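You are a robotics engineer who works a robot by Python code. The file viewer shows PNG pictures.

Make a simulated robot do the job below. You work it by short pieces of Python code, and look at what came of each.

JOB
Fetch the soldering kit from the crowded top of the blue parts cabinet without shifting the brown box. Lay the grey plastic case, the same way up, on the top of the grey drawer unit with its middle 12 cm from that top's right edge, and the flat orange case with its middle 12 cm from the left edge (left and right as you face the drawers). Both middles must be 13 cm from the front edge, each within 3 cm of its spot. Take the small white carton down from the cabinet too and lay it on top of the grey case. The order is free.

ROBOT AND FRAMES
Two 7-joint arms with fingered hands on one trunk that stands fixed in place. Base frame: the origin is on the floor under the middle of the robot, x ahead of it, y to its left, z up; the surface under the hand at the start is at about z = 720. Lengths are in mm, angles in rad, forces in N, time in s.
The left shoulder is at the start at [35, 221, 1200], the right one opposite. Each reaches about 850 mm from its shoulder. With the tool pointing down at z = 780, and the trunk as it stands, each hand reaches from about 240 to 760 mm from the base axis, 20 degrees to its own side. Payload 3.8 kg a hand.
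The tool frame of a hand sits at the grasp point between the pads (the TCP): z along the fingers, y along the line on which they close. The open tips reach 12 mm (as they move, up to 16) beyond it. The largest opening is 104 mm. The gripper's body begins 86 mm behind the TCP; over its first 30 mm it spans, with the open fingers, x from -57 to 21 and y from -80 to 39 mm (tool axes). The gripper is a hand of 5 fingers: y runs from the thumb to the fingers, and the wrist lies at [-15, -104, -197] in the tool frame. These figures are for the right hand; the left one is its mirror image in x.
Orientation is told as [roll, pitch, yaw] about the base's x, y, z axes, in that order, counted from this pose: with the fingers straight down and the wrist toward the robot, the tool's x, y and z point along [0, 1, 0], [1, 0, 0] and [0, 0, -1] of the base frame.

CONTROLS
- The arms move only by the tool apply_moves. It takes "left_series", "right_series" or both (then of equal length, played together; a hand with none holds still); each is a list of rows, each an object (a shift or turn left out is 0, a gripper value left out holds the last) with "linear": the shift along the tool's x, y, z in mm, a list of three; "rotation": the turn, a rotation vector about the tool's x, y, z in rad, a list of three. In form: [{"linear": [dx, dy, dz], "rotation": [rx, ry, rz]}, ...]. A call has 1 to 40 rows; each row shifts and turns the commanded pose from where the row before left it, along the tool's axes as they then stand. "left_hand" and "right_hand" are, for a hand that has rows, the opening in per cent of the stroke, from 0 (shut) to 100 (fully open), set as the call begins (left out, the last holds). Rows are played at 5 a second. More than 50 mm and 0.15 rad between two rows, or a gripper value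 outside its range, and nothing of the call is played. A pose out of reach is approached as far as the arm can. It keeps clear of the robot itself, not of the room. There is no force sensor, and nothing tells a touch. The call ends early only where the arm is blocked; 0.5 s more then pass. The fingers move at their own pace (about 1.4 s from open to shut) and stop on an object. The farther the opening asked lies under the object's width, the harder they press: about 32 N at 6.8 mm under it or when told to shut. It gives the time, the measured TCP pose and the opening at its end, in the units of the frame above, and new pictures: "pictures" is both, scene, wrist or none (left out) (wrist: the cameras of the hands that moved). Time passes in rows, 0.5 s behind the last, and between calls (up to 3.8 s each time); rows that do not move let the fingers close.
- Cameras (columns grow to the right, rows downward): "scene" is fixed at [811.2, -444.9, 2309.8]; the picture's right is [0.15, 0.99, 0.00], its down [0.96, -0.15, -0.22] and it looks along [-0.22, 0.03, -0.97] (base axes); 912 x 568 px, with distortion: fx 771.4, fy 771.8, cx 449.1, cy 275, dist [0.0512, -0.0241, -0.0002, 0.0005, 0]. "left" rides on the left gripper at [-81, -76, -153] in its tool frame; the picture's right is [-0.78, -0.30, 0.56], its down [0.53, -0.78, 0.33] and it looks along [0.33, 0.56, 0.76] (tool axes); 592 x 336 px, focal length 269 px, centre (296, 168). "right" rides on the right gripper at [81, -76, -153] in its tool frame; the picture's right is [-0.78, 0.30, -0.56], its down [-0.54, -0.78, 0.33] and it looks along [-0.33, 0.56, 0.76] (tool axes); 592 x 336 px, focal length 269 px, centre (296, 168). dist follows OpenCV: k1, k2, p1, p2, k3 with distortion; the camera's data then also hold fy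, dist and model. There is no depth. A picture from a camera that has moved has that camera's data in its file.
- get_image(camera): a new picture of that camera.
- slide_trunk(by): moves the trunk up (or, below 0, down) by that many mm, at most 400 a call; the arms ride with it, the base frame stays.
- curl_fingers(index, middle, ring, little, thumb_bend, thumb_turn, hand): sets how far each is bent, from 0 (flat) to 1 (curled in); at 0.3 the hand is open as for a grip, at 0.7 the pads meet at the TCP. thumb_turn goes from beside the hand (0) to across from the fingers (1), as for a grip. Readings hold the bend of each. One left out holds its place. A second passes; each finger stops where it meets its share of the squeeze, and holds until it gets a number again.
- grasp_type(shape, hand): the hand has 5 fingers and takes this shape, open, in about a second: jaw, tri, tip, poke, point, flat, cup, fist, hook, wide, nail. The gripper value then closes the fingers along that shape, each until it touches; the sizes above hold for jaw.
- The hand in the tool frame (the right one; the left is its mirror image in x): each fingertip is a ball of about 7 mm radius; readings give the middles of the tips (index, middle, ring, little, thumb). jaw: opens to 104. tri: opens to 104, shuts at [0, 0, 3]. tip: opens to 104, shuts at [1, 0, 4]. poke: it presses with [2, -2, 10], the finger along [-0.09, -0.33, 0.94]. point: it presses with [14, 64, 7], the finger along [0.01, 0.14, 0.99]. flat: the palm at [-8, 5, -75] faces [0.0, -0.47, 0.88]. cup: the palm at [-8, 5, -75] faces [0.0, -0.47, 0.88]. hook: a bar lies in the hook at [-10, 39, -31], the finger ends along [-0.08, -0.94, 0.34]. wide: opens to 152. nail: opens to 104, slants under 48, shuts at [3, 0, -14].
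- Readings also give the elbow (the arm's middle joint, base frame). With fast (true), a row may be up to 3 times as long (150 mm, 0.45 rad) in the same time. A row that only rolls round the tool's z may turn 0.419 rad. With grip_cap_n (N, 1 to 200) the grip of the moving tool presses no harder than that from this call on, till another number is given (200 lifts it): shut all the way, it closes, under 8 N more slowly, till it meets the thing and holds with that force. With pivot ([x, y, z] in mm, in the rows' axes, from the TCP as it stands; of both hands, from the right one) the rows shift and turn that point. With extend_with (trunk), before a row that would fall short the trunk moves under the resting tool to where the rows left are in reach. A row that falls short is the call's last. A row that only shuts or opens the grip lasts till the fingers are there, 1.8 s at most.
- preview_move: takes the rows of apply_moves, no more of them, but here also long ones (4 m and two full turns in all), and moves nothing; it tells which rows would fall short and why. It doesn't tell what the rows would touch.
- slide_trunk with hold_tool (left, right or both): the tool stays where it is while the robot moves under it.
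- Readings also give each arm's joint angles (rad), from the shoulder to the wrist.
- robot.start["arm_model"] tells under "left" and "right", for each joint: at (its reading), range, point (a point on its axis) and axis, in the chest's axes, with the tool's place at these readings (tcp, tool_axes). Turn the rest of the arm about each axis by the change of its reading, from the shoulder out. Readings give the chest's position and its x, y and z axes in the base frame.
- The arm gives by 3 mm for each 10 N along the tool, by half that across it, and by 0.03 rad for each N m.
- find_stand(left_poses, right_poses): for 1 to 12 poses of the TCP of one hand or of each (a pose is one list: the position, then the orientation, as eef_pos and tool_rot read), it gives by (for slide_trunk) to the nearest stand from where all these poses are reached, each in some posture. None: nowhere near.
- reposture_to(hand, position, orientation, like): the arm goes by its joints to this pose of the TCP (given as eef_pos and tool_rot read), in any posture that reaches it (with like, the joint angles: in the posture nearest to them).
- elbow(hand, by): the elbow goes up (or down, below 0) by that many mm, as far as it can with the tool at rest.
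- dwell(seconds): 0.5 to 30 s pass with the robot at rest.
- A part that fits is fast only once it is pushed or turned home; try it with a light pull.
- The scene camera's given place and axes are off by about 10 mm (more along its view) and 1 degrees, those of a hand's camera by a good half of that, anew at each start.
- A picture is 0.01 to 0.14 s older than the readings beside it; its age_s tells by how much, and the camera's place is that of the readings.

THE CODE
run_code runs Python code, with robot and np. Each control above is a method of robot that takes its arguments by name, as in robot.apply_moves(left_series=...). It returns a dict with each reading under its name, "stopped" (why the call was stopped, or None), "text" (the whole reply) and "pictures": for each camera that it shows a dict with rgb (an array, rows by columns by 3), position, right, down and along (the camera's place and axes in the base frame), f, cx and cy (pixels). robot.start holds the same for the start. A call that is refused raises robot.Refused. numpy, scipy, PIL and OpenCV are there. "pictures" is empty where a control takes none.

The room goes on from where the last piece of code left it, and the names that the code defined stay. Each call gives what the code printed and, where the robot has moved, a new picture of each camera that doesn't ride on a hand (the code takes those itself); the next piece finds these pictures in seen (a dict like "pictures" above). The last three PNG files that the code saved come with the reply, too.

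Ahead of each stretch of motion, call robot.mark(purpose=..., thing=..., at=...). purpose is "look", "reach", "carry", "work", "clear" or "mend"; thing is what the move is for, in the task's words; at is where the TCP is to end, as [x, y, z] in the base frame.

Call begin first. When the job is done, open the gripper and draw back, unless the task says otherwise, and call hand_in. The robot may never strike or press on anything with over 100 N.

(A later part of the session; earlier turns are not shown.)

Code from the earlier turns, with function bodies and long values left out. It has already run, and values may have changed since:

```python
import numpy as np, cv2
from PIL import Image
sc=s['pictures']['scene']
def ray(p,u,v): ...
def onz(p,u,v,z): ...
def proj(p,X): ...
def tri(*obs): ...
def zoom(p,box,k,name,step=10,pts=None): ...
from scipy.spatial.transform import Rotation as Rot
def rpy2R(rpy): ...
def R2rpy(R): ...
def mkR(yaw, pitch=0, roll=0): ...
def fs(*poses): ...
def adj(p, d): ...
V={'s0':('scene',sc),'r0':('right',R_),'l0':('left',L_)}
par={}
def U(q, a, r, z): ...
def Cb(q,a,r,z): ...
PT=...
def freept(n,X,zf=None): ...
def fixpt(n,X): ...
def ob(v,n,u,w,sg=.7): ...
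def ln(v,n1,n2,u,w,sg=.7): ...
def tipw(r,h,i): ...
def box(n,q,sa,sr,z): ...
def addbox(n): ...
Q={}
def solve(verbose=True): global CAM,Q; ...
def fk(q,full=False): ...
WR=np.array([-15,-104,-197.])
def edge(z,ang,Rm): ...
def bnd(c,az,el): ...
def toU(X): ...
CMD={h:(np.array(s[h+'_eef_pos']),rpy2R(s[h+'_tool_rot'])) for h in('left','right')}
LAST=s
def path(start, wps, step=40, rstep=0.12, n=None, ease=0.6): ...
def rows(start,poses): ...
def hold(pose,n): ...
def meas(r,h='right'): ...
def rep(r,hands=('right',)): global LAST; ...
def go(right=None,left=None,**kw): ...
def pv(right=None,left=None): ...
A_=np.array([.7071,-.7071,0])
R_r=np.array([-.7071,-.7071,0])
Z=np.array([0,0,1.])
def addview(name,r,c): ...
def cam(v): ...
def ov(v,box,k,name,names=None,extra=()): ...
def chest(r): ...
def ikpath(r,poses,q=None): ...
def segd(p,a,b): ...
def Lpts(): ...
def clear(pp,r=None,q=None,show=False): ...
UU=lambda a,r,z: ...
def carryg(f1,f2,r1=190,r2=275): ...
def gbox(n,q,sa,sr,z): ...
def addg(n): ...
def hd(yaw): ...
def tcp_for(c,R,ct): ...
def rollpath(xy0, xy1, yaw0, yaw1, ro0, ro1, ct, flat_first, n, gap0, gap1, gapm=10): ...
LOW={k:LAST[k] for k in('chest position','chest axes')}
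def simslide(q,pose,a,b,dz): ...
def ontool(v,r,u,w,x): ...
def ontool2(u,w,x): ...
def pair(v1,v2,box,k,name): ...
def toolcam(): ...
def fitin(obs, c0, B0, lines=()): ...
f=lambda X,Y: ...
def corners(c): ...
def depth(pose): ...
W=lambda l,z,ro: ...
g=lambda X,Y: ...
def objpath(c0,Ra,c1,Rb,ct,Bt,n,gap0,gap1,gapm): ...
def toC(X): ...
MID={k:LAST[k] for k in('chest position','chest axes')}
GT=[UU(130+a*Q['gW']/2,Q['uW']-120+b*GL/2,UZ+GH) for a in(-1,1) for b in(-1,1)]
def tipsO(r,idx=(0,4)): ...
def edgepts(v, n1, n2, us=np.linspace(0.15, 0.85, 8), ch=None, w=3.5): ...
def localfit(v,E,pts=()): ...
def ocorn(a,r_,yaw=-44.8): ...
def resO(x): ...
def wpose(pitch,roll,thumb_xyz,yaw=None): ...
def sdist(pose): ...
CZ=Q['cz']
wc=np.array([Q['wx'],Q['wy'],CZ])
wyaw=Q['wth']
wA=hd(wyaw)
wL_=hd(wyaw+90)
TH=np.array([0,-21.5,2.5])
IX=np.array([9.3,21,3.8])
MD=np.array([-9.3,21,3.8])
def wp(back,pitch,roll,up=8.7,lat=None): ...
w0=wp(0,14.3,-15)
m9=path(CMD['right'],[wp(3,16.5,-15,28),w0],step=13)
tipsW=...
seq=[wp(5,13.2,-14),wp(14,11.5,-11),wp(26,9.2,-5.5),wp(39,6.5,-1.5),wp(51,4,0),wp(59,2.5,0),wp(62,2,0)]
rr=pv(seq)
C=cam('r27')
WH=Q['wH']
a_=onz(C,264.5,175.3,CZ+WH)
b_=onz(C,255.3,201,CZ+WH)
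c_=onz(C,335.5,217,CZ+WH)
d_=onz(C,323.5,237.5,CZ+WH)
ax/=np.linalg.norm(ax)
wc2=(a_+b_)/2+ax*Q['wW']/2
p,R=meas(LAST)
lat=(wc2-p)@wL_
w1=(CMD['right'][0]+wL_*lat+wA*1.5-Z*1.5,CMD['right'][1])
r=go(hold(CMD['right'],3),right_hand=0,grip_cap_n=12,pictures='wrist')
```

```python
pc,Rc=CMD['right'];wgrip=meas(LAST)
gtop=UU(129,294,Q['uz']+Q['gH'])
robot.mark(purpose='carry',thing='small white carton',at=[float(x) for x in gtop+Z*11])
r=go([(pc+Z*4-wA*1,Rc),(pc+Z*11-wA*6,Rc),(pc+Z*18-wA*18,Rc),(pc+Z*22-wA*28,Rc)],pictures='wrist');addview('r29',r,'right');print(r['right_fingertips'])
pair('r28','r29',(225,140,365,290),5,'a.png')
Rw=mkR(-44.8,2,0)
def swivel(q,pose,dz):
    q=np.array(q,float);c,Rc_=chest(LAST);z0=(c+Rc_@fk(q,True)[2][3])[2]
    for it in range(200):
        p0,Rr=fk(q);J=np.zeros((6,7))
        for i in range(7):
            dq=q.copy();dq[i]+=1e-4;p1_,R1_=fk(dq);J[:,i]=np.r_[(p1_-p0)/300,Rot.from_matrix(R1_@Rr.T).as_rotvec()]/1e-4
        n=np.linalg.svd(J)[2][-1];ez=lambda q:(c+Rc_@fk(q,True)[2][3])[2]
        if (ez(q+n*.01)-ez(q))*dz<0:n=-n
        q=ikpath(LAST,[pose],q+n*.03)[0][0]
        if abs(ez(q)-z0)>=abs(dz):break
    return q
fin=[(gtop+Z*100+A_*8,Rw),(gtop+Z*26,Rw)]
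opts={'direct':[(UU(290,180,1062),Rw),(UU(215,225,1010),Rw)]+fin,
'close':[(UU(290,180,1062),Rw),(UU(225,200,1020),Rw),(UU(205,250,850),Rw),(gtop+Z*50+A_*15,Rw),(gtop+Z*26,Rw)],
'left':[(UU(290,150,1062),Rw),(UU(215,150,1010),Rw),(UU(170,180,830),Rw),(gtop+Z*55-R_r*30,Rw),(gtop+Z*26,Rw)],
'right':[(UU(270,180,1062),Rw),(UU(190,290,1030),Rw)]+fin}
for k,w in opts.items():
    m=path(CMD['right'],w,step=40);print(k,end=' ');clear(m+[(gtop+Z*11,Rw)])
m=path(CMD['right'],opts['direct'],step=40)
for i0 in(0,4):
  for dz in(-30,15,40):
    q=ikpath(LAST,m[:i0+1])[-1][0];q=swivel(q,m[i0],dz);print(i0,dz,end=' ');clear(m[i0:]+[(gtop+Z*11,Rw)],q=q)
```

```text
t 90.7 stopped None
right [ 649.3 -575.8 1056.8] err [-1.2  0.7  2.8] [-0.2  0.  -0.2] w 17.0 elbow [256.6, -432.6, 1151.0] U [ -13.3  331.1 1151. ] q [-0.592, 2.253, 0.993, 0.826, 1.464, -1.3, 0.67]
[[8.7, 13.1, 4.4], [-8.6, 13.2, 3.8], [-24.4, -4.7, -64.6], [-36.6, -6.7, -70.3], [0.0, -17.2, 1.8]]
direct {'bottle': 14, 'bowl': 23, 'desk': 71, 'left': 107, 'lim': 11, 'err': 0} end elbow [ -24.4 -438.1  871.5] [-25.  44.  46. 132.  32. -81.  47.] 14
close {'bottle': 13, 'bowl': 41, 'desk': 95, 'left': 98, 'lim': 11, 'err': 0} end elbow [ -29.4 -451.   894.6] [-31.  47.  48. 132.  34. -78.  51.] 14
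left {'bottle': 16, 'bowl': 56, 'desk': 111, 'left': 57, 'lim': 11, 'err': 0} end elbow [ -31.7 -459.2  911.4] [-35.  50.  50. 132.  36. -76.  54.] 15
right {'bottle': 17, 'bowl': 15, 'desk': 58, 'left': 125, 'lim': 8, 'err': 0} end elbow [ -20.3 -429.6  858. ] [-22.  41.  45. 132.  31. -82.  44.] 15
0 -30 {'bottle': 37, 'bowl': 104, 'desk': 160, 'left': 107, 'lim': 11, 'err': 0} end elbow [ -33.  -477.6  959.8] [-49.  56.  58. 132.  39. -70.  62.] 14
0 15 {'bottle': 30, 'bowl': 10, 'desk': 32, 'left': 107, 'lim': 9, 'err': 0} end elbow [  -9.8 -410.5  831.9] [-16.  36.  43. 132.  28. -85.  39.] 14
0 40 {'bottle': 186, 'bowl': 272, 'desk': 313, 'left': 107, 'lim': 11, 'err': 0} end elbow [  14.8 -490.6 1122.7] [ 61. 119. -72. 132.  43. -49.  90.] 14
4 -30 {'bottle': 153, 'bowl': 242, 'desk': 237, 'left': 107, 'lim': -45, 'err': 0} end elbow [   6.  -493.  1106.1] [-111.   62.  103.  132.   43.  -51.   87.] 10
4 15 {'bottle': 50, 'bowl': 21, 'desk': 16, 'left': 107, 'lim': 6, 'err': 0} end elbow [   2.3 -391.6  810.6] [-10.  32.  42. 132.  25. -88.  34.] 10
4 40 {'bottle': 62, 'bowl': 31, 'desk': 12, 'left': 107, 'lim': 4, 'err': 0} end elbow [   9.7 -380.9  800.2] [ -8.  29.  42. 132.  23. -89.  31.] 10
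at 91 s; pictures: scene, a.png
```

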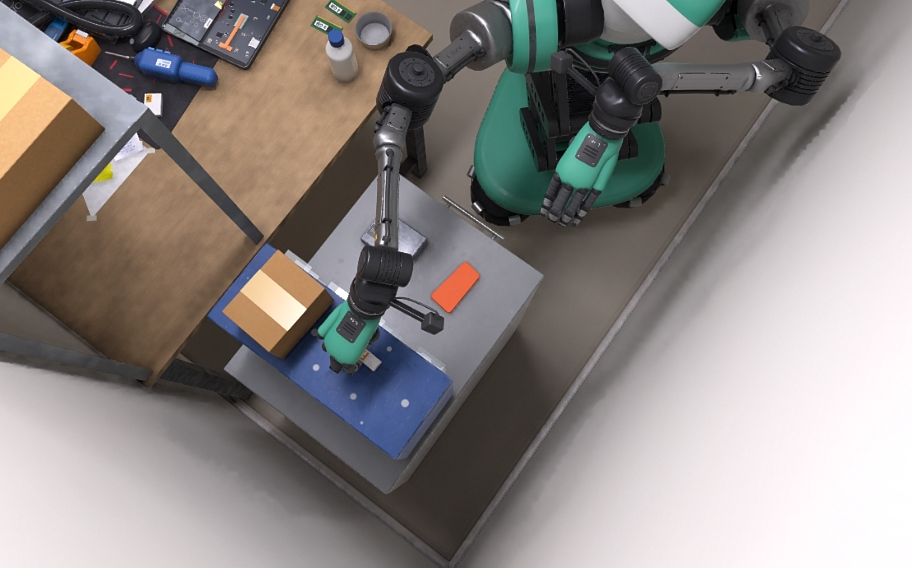

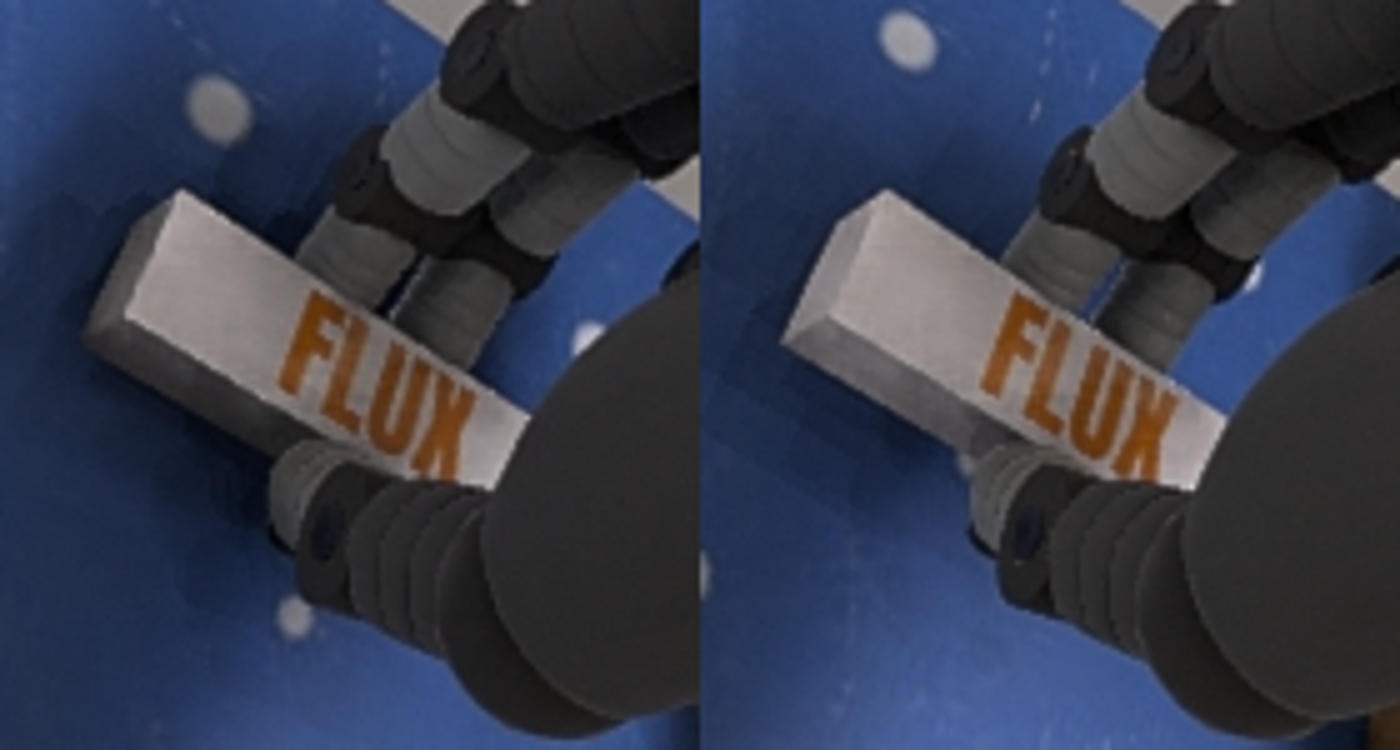

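```python
for mid in(UU(200,235,990),UU(175,265,930)):
    ma=path(CMD['right'],[(UU(285,185,1060),Rw),(UU(225,215,1025),Rw),(mid,Rw)],step=40,ease=.75);print('to mid',end=' ');qa=clear(ma)
    mb=path(ma[-1],[(gtop+Z*70+A_*4,Rw),(gtop+Z*11,Rw)],step=40)+path((gtop+Z*11,Rw),[(gtop+Z*130,Rw)])
    for dz in(60,100):
        q=swivel(qa,ma[-1],dz);print(' elbow',dz,np.round(q*57.3),end=' ');clear(mb,q=q)
    q=simslide(qa,ma[-1],LOW,MID,0);print(' trunk',np.round(q*57.3),end=' ');clear(mb,MID,q)
```

```text
to mid {'bottle': 129, 'bowl': 215, 'desk': 225, 'left': 104, 'lim': 18, 'err': 0} end elbow [ 105.4 -514.4 1025.1] [ -9.  85.  54. 111.  62. -97.  53.] 7
 elbow 60 [-120.   79.  157.  111.   72.  -86.   58.] {'bottle': 175, 'bowl': 264, 'desk': 303, 'left': 106, 'lim': -52, 'err': 0} end elbow [ -26.3 -466.  1146.3] [-112.   52.  124.  133.   70.  -57.   70.] 13
 elbow 100 [-132.   70.  163.  111.   78.  -78.   60.] {'bottle': 192, 'bowl': 277, 'desk': 328, 'left': 106, 'lim': -60, 'err': 0} end elbow [ -22.3 -458.8 1164.1] [-117.   49.  126.  133.   71.  -54.   72.] 13
 trunk [-22.  85.  39. 110.  55. -80.  62.] {'bottle': 87, 'bowl': 157, 'desk': 213, 'left': 106, 'lim': 18, 'err': 0} end elbow [ -29.9 -477.3 1029.5] [-35.  57.  43. 126.  36. -78.  57.] 13
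to mid {'bottle': 59, 'bowl': 137, 'desk': 157, 'left': 107, 'lim': 16, 'err': 0} end elbow [  68.3 -504.   956.8] [-12.  70.  56. 121.  53. -98.  50.] 9
 elbow 60 [-55.  74.  91. 121.  62. -88.  56.] {'bottle': 67, 'bowl': 145, 'desk': 201, 'left': 129, 'lim': 1, 'err': 0} end elbow [ -22.9 -490.4 1001. ] [-59.  61.  87. 133.  59. -82.  58.] 11
 elbow 100 [-85.  72. 115. 121.  67. -80.  60.] {'bottle': 124, 'bowl': 211, 'desk': 261, 'left': 129, 'lim': -27, 'err': 0} end elbow [ -32.  -485.8 1070.3] [-87.  59. 107. 133.  65. -70.  64.] 11
 trunk [-21.  69.  36. 117.  43. -82.  57.] {'bottle': 79, 'bowl': 141, 'desk': 196, 'left': 129, 'lim': 18, 'err': 0} end elbow [ -28.5 -471.3 1016.5] [-31.  55.  41. 126.  35. -79.  55.] 11
at 91 s; pictures: none, as the robot has not moved
```

```python
ma=path(CMD['right'],[(UU(285,185,1060),Rw),(UU(225,215,1025),Rw),(UU(185,250,960),Rw)],step=40,ease=.75);clear(ma)
r=go(ma);print(r['right_fingertips'])
r=robot.slide_trunk(by=100,hold_tool='right');CMD['left']=(CMD['left'][0]+Z*100,CMD['left'][1]);rep(r,('right','left'));print(r['right_fingertips'])
addview('r30',robot.get_image(camera='right'),'right')
pair('r29','r30',(225,140,365,290),5,'a.png')
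par.update(jx=(384,1e3),jy=(-506,1e3),jth=(45,1e3));addg('j')
for n,u,w in(('jFL',383,207.3),('jFR',359.8,238.3),('jBL',426.3,238)):pass
zoom(V['s24'][1],(350,195,440,280),11,'b.png',10,[proj(cam('s24'),x) for x in GT])
```

```text
{'bottle': 91, 'bowl': 175, 'desk': 189, 'left': 106, 'lim': 17, 'err': 0} end elbow [  87.1 -511.6  988.8] [-10.  77.  55. 117.  57. -98.  52.] 8
t 92.8 stopped None
right [ 454.2 -514.9  960.2] err [-0.1  0.4  0.2] [ 0.3 -0.2  0.1] w 17.0 elbow [88.2, -511.3, 989.5] U [-77.  505.7 989.5] q [-0.199, 1.351, 0.988, 2.042, 1.012, -1.716, 0.904]
[[8.7, 13.1, 4.4], [-8.6, 13.2, 3.8], [-24.4, -4.7, -64.6], [-36.6, -6.7, -70.3], [0.0, -17.2, 1.8]]
t 95.0 stopped None
right [ 455.  -515.7  960.2] err [ 0.7 -0.4  0.2] [ 0.2 -0.1  0.1] w 16.2 elbow [44.2, -509.4, 1093.6] U [-109.5  535.4 1093.6] q [-0.384, 1.342, 0.663, 1.993, 0.852, -1.417, 1.049]
left [ 444.  -207.6 1234.8] err [ 0.2 -2.4 -1.6] [-0.1 -0.2  0.1] w 103.7 elbow [295.2, 164.6, 1298.6] U [-407.7 -119.1 1298.6] q [2.232, -0.103, -1.295, 1.145, -1.564, 1.445, -2.491]
[[8.7, 13.1, 4.4], [-8.4, 12.9, 4.1], [-24.8, -5.2, -66.0], [-37.6, -5.8, -69.4], [-1.3, -17.0, 2.0]]
at 95 s; pictures: scene, a.png, b.png
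```

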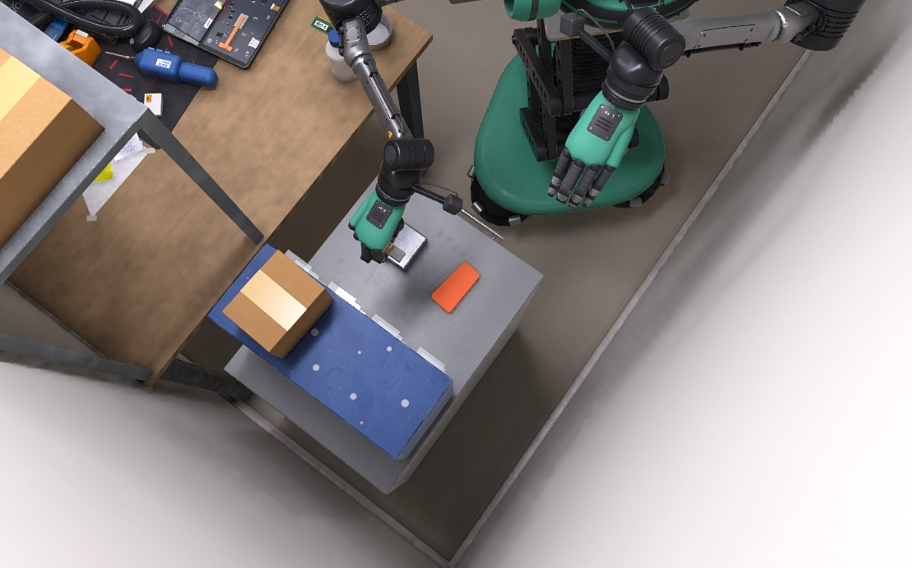

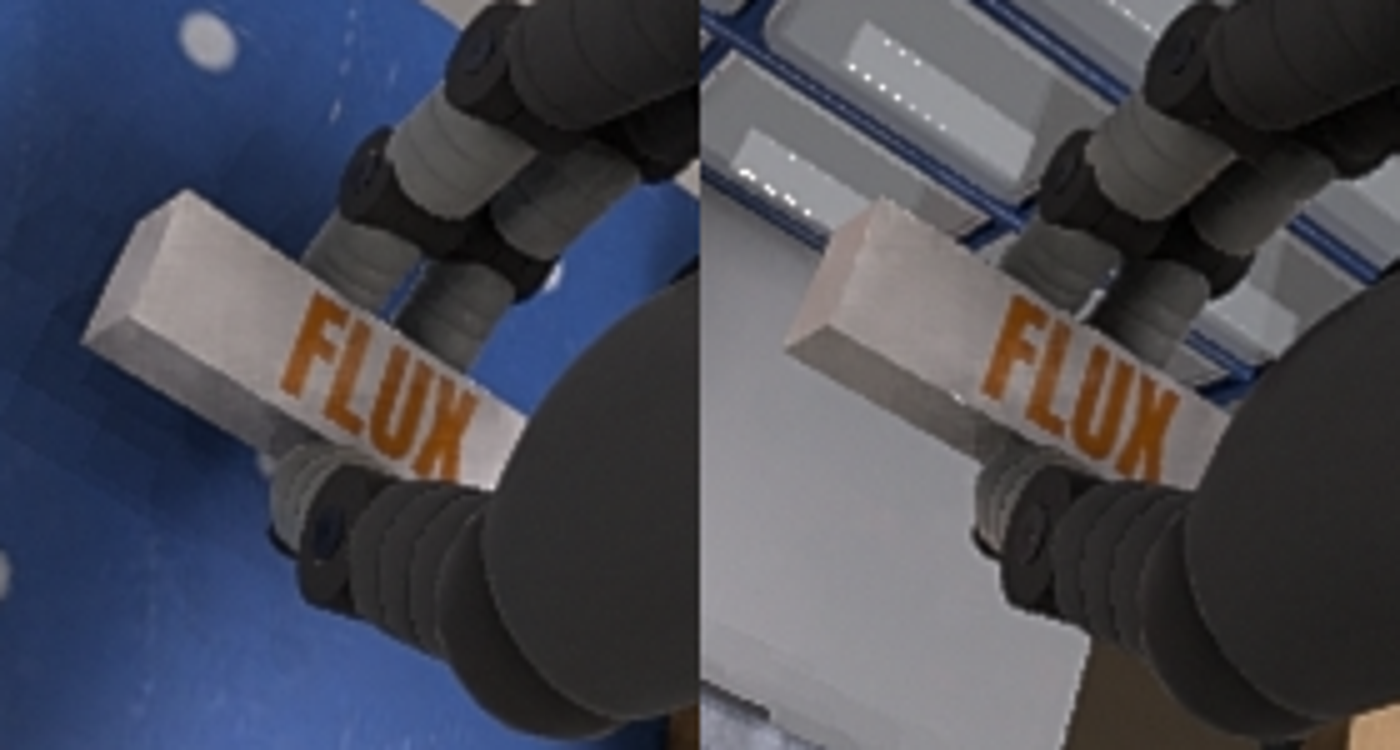

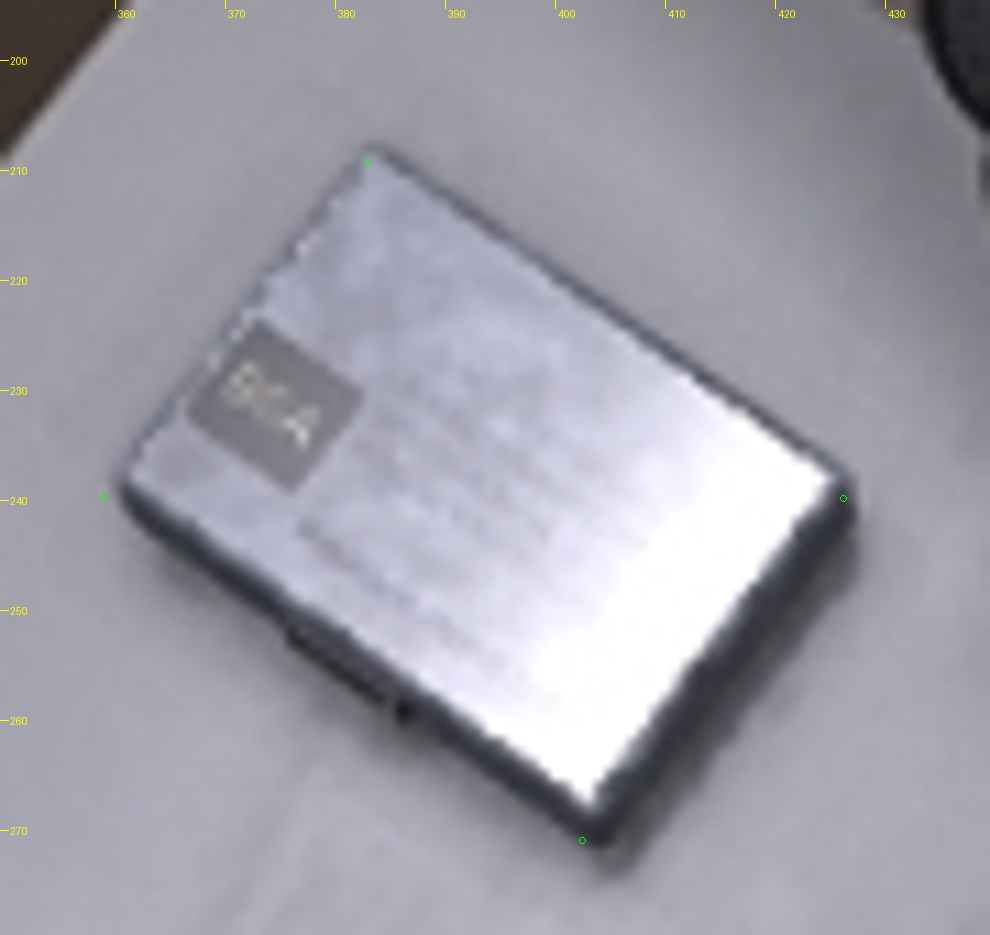

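```python
for n in list(PT):
    if n[0]=='j':del PT[n]
for n in('jx','jy','jth'):par.pop(n,None)
C=cam('s24');zt=Q['uz']+Q['gH']
gc=np.mean([onz(C,u,v,zt) for u,v in((383.3,207),(426.8,237.7),(403.3,269.8),(359.8,238.5))],axis=0);print(toU(gc))
wput=gc+Z*10.8+A_*1.2
robot.mark(purpose='carry',thing='small white carton',at=[float(x) for x in wput])
mb=path(CMD['right'],[(wput+Z*70+A_*4,Rw),(wput+Z*9,Rw)],step=42,ease=.7)+[(wput+Z*3,Rw),(wput,Rw)];clear(mb)
r=go(mb,pictures='wrist');addview('r31',r,'right');print(r['right_fingertips'])
pair('r30','r31',(205,130,365,300),5,'a.png')
```

```text
[126.3 296.7 751.2]
{'bottle': 84, 'bowl': 150, 'desk': 206, 'left': 154, 'lim': 21, 'err': 0} end elbow [ -33.6 -463.3 1006.1] [-32.  54.  24. 116.  22. -63.  64.] 9
t 97.2 stopped None
right [ 381.8 -506.3  763.1] err [1.2 1.5 1.1] [ 0.1 -0.1  0.1] w 14.6 elbow [-33.1, -464.1, 1010.2] U [-196.2  557.9 1010.2] q [-0.564, 0.948, 0.419, 2.035, 0.384, -1.096, 1.114]
[[8.7, 13.1, 4.4], [-9.4, 13.1, 4.1], [-24.8, -5.2, -66.0], [-37.6, -5.8, -69.4], [-0.1, -17.1, 2.8]]
at 97 s; pictures: scene, a.png
```

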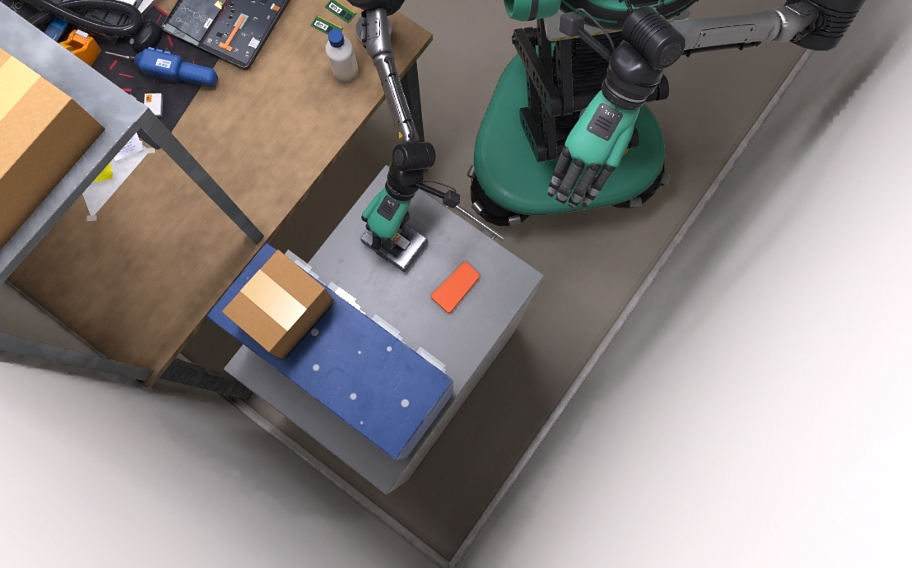

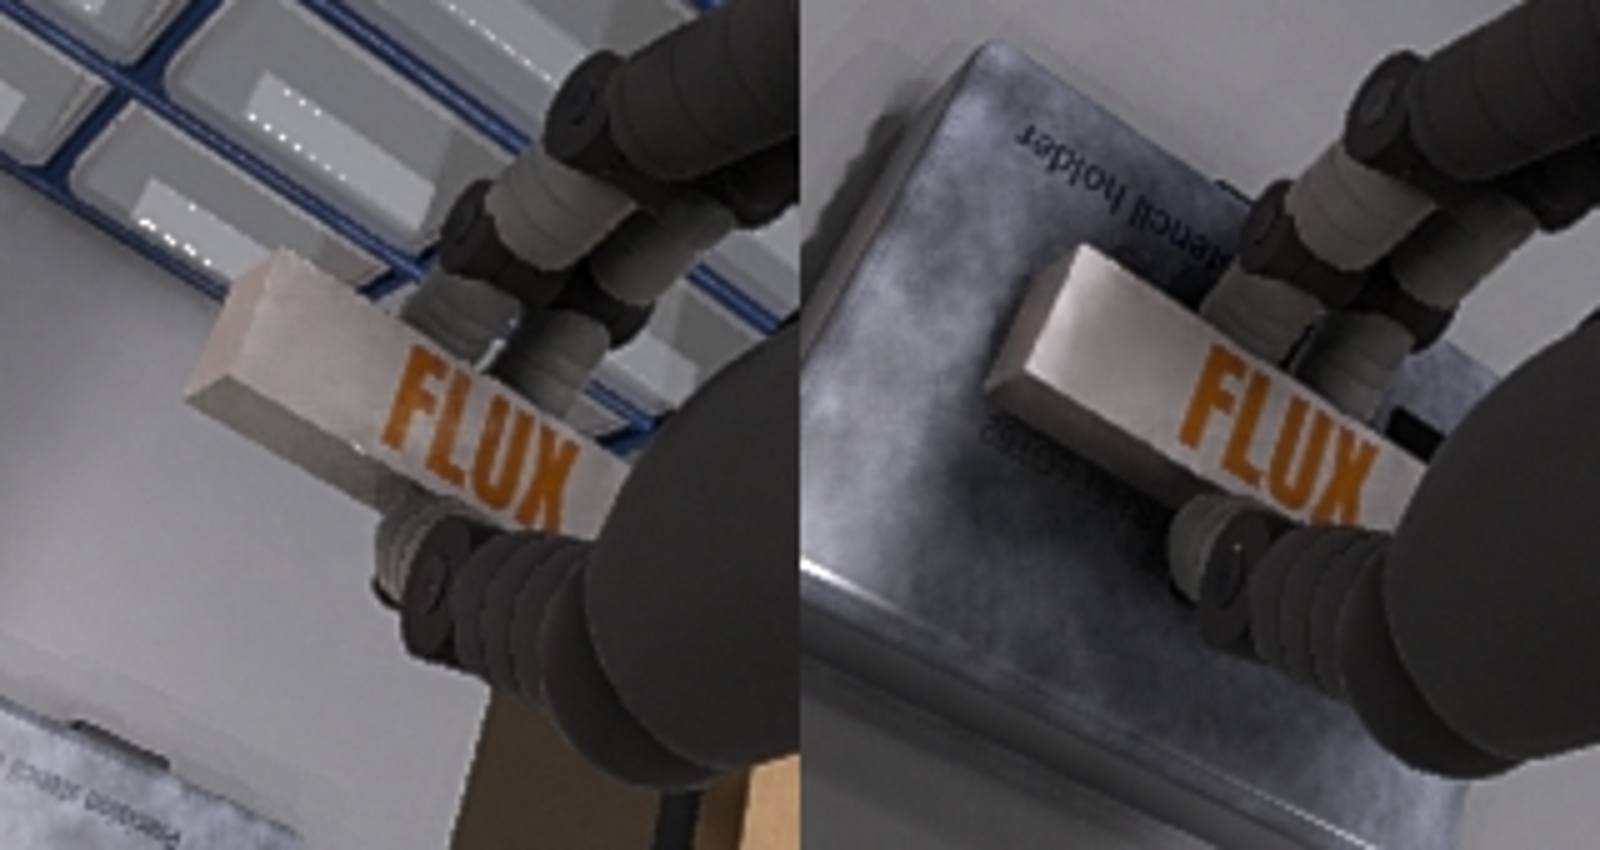

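```python
pc,Rc=CMD['right'];end=UU(85,290,900)
mc=hold(CMD['right'],2)+path(CMD['right'],[(pc+Z*45,Rc),(end,Rc)],step=38,ease=.75);clear(mc);rr=pv(mc)
if 'every row is in reach' in rr:
    robot.mark(purpose='clear',thing='small white carton',at=[float(x) for x in end])
    r=go(mc,right_hand=70,pictures='both');addview('r32',r,'right');V['s32']=('scene',r['pictures']['scene']);addview('l32',robot.get_image(camera='left'),'left')
    zoom(V['s32'][1],(340,160,550,330),6,'a.png',10,[proj(cam('s32'),UU(130,x,Q['uz']+h)) for x,h in((120,6),(Q['uW']-120,28))]+[proj(cam('s32'),PT[n](Q)) for n in('uFL','uFR')])
    Image.fromarray(V['r32'][1]['rgb']).resize((1184,672),Image.LANCZOS).save('b.png')
    a=V['s32'][1]['rgb'].astype(int);b=sc['rgb'].astype(int)
    Image.fromarray(np.clip(np.abs(a-b)*2,0,255).astype('uint8')).save('c.png')
```

```text
{'bottle': 85, 'bowl': 151, 'desk': 208, 'left': 201, 'lim': 8, 'err': 0} end elbow [ -49.6 -464.5 1019.5] [-37.  52.  47. 136.  35. -84.  58.] 8
every row is in reach
right fingertips at the last pose, as now bent (base frame): [[370.0, -476.0, 897.0], [358.0, -488.0, 897.0], [333.0, -485.0, 966.0], [323.0, -493.0, 970.0], [343.0, -461.0, 897.0]]
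t 100.5 stopped None
right [ 355.  -472.3  900.1] err [-0.2  0.7  0.1] [ 0.2 -0.2  0.1] w 75.0 elbow [-48.8, -462.0, 1014.7] U [-208.8  567.5 1014.7] q [-0.637, 0.899, 0.819, 2.382, 0.613, -1.475, 0.995]
at 101 s; pictures: scene, a.png, b.png, c.png
```

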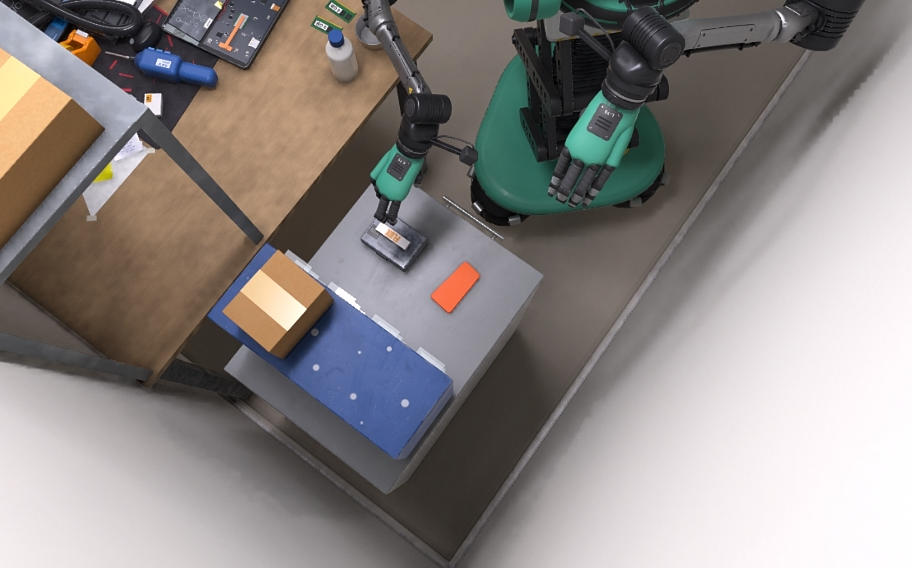

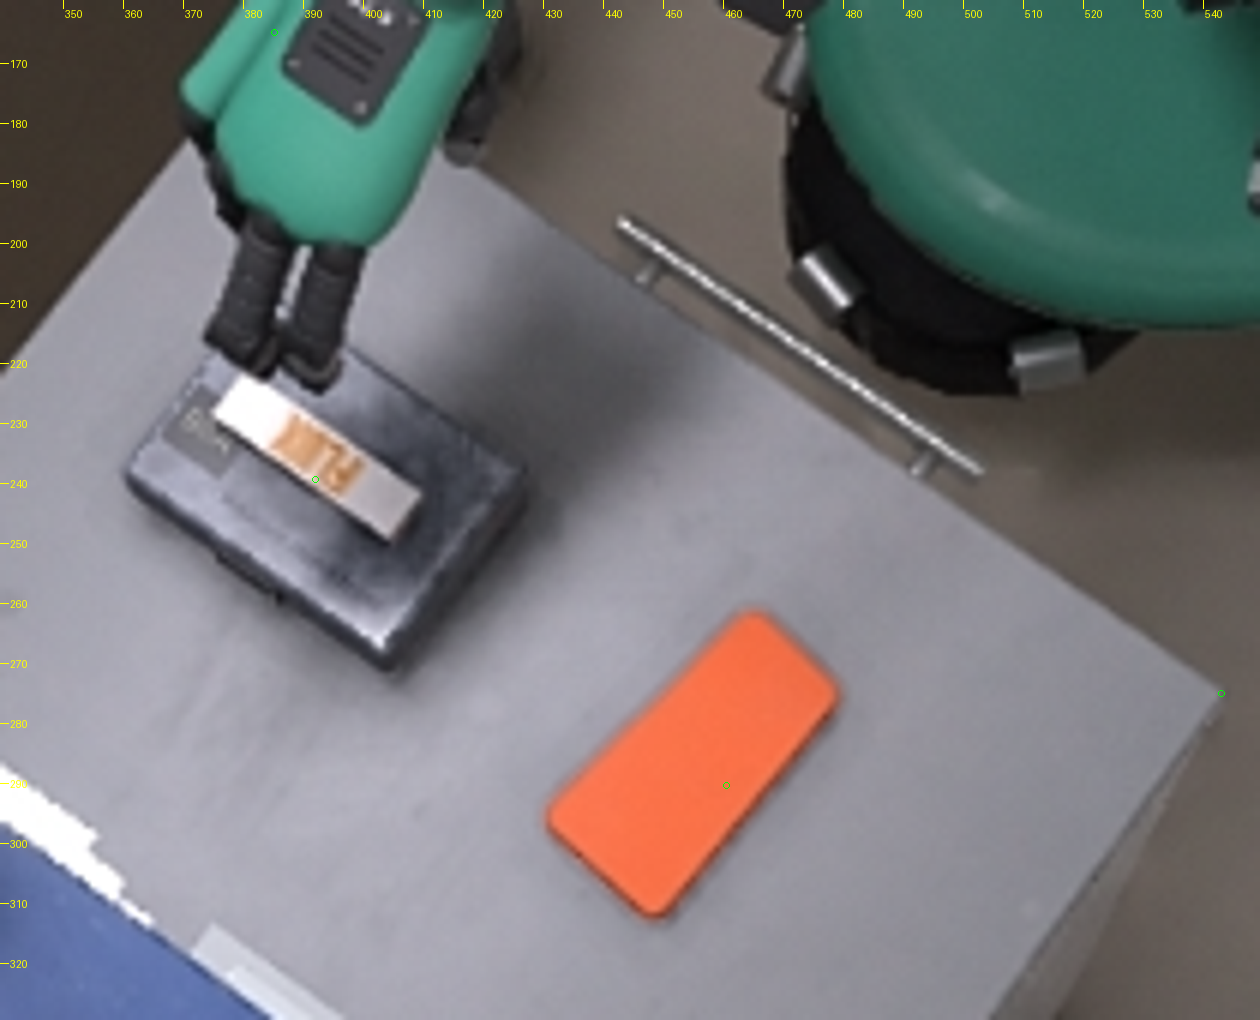

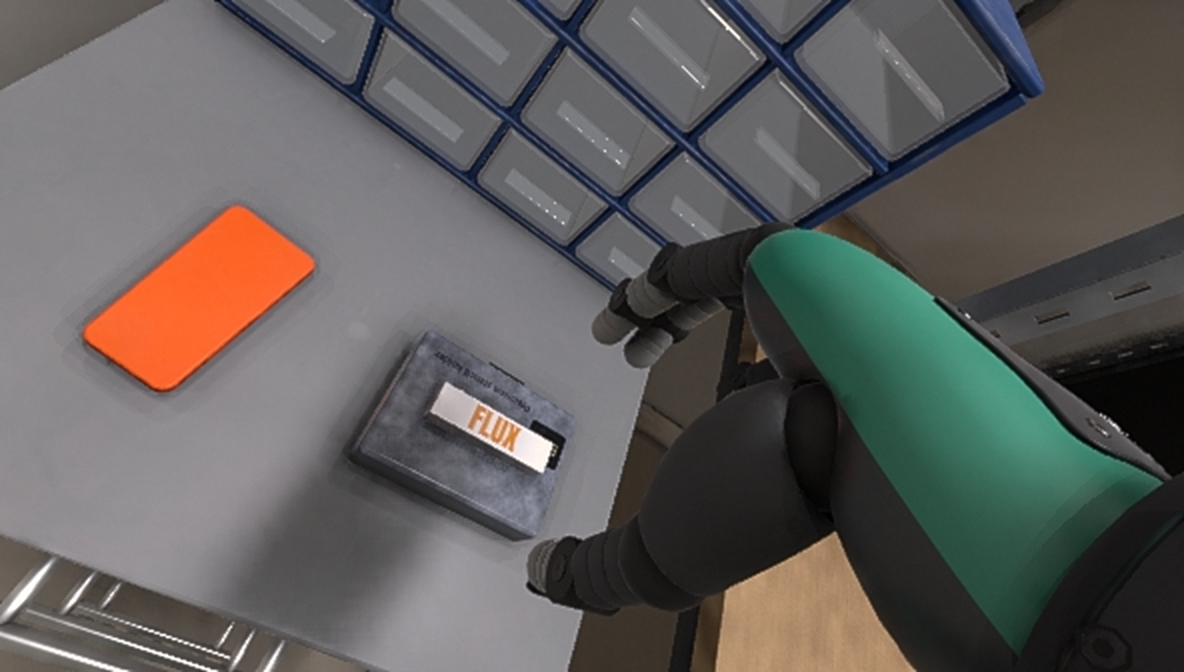

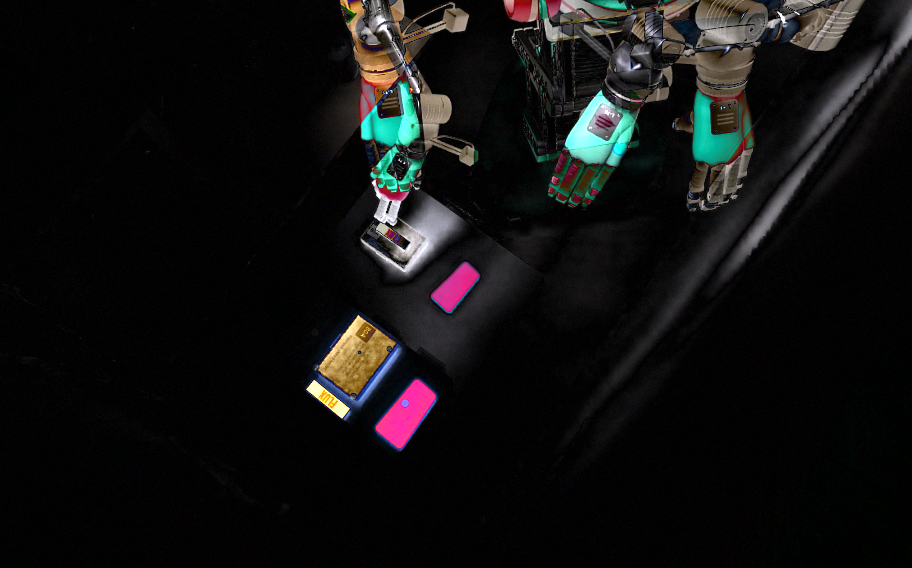

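```python
for nm,v,h,pts in(('orange','s32',5.9,((465,259.7),(480.7,275),(448.5,314.2),(429,296))),('orange','r32',5.9,((39,169),(81,198),(160,132.5),(119,100))),
                  ('grey','s32',28.1,((383.3,207),(426.8,237.7),(403.3,269.8),(359.8,238.5))),('grey','r32',28.1,((213.5,164.5),(288,207.5),(268,265),(176,223)))):
    u=toU(np.mean([onz(cam(v),a,b,Q['uz']+h) for a,b in pts],axis=0));print(nm,v,'front %.0f left %.0f right %.0f'%(u[0],u[1],Q['uW']-u[1]))
print('edges in r32',[toU(onz(cam('r32'),a,b,Q['uz'])) for a,b in((2,44),(70,1),(2,267),(185,335),(322,190),(285,335))],Q['uW'])
```

```text
orange s32 front 128 left 133 right 284
orange r32 front 126 left 133 right 284
grey s32 front 126 left 297 right 120
grey r32 front 126 left 293 right 124
edges in r32 [array([169.9,   0.6, 723.1]), array([267. ,  -5.1, 723.1]), array([ -1.9, 139. , 723.1]), array([ -2.7, 301.8, 723.1]), array([246.3, 411.6, 723.1]), array([ 31.2, 416.2, 723.1])] 416.8365933086431
at 101 s; pictures: none, as the robot has not moved
```

Request:
hand_in()

```text
Handed in.
```

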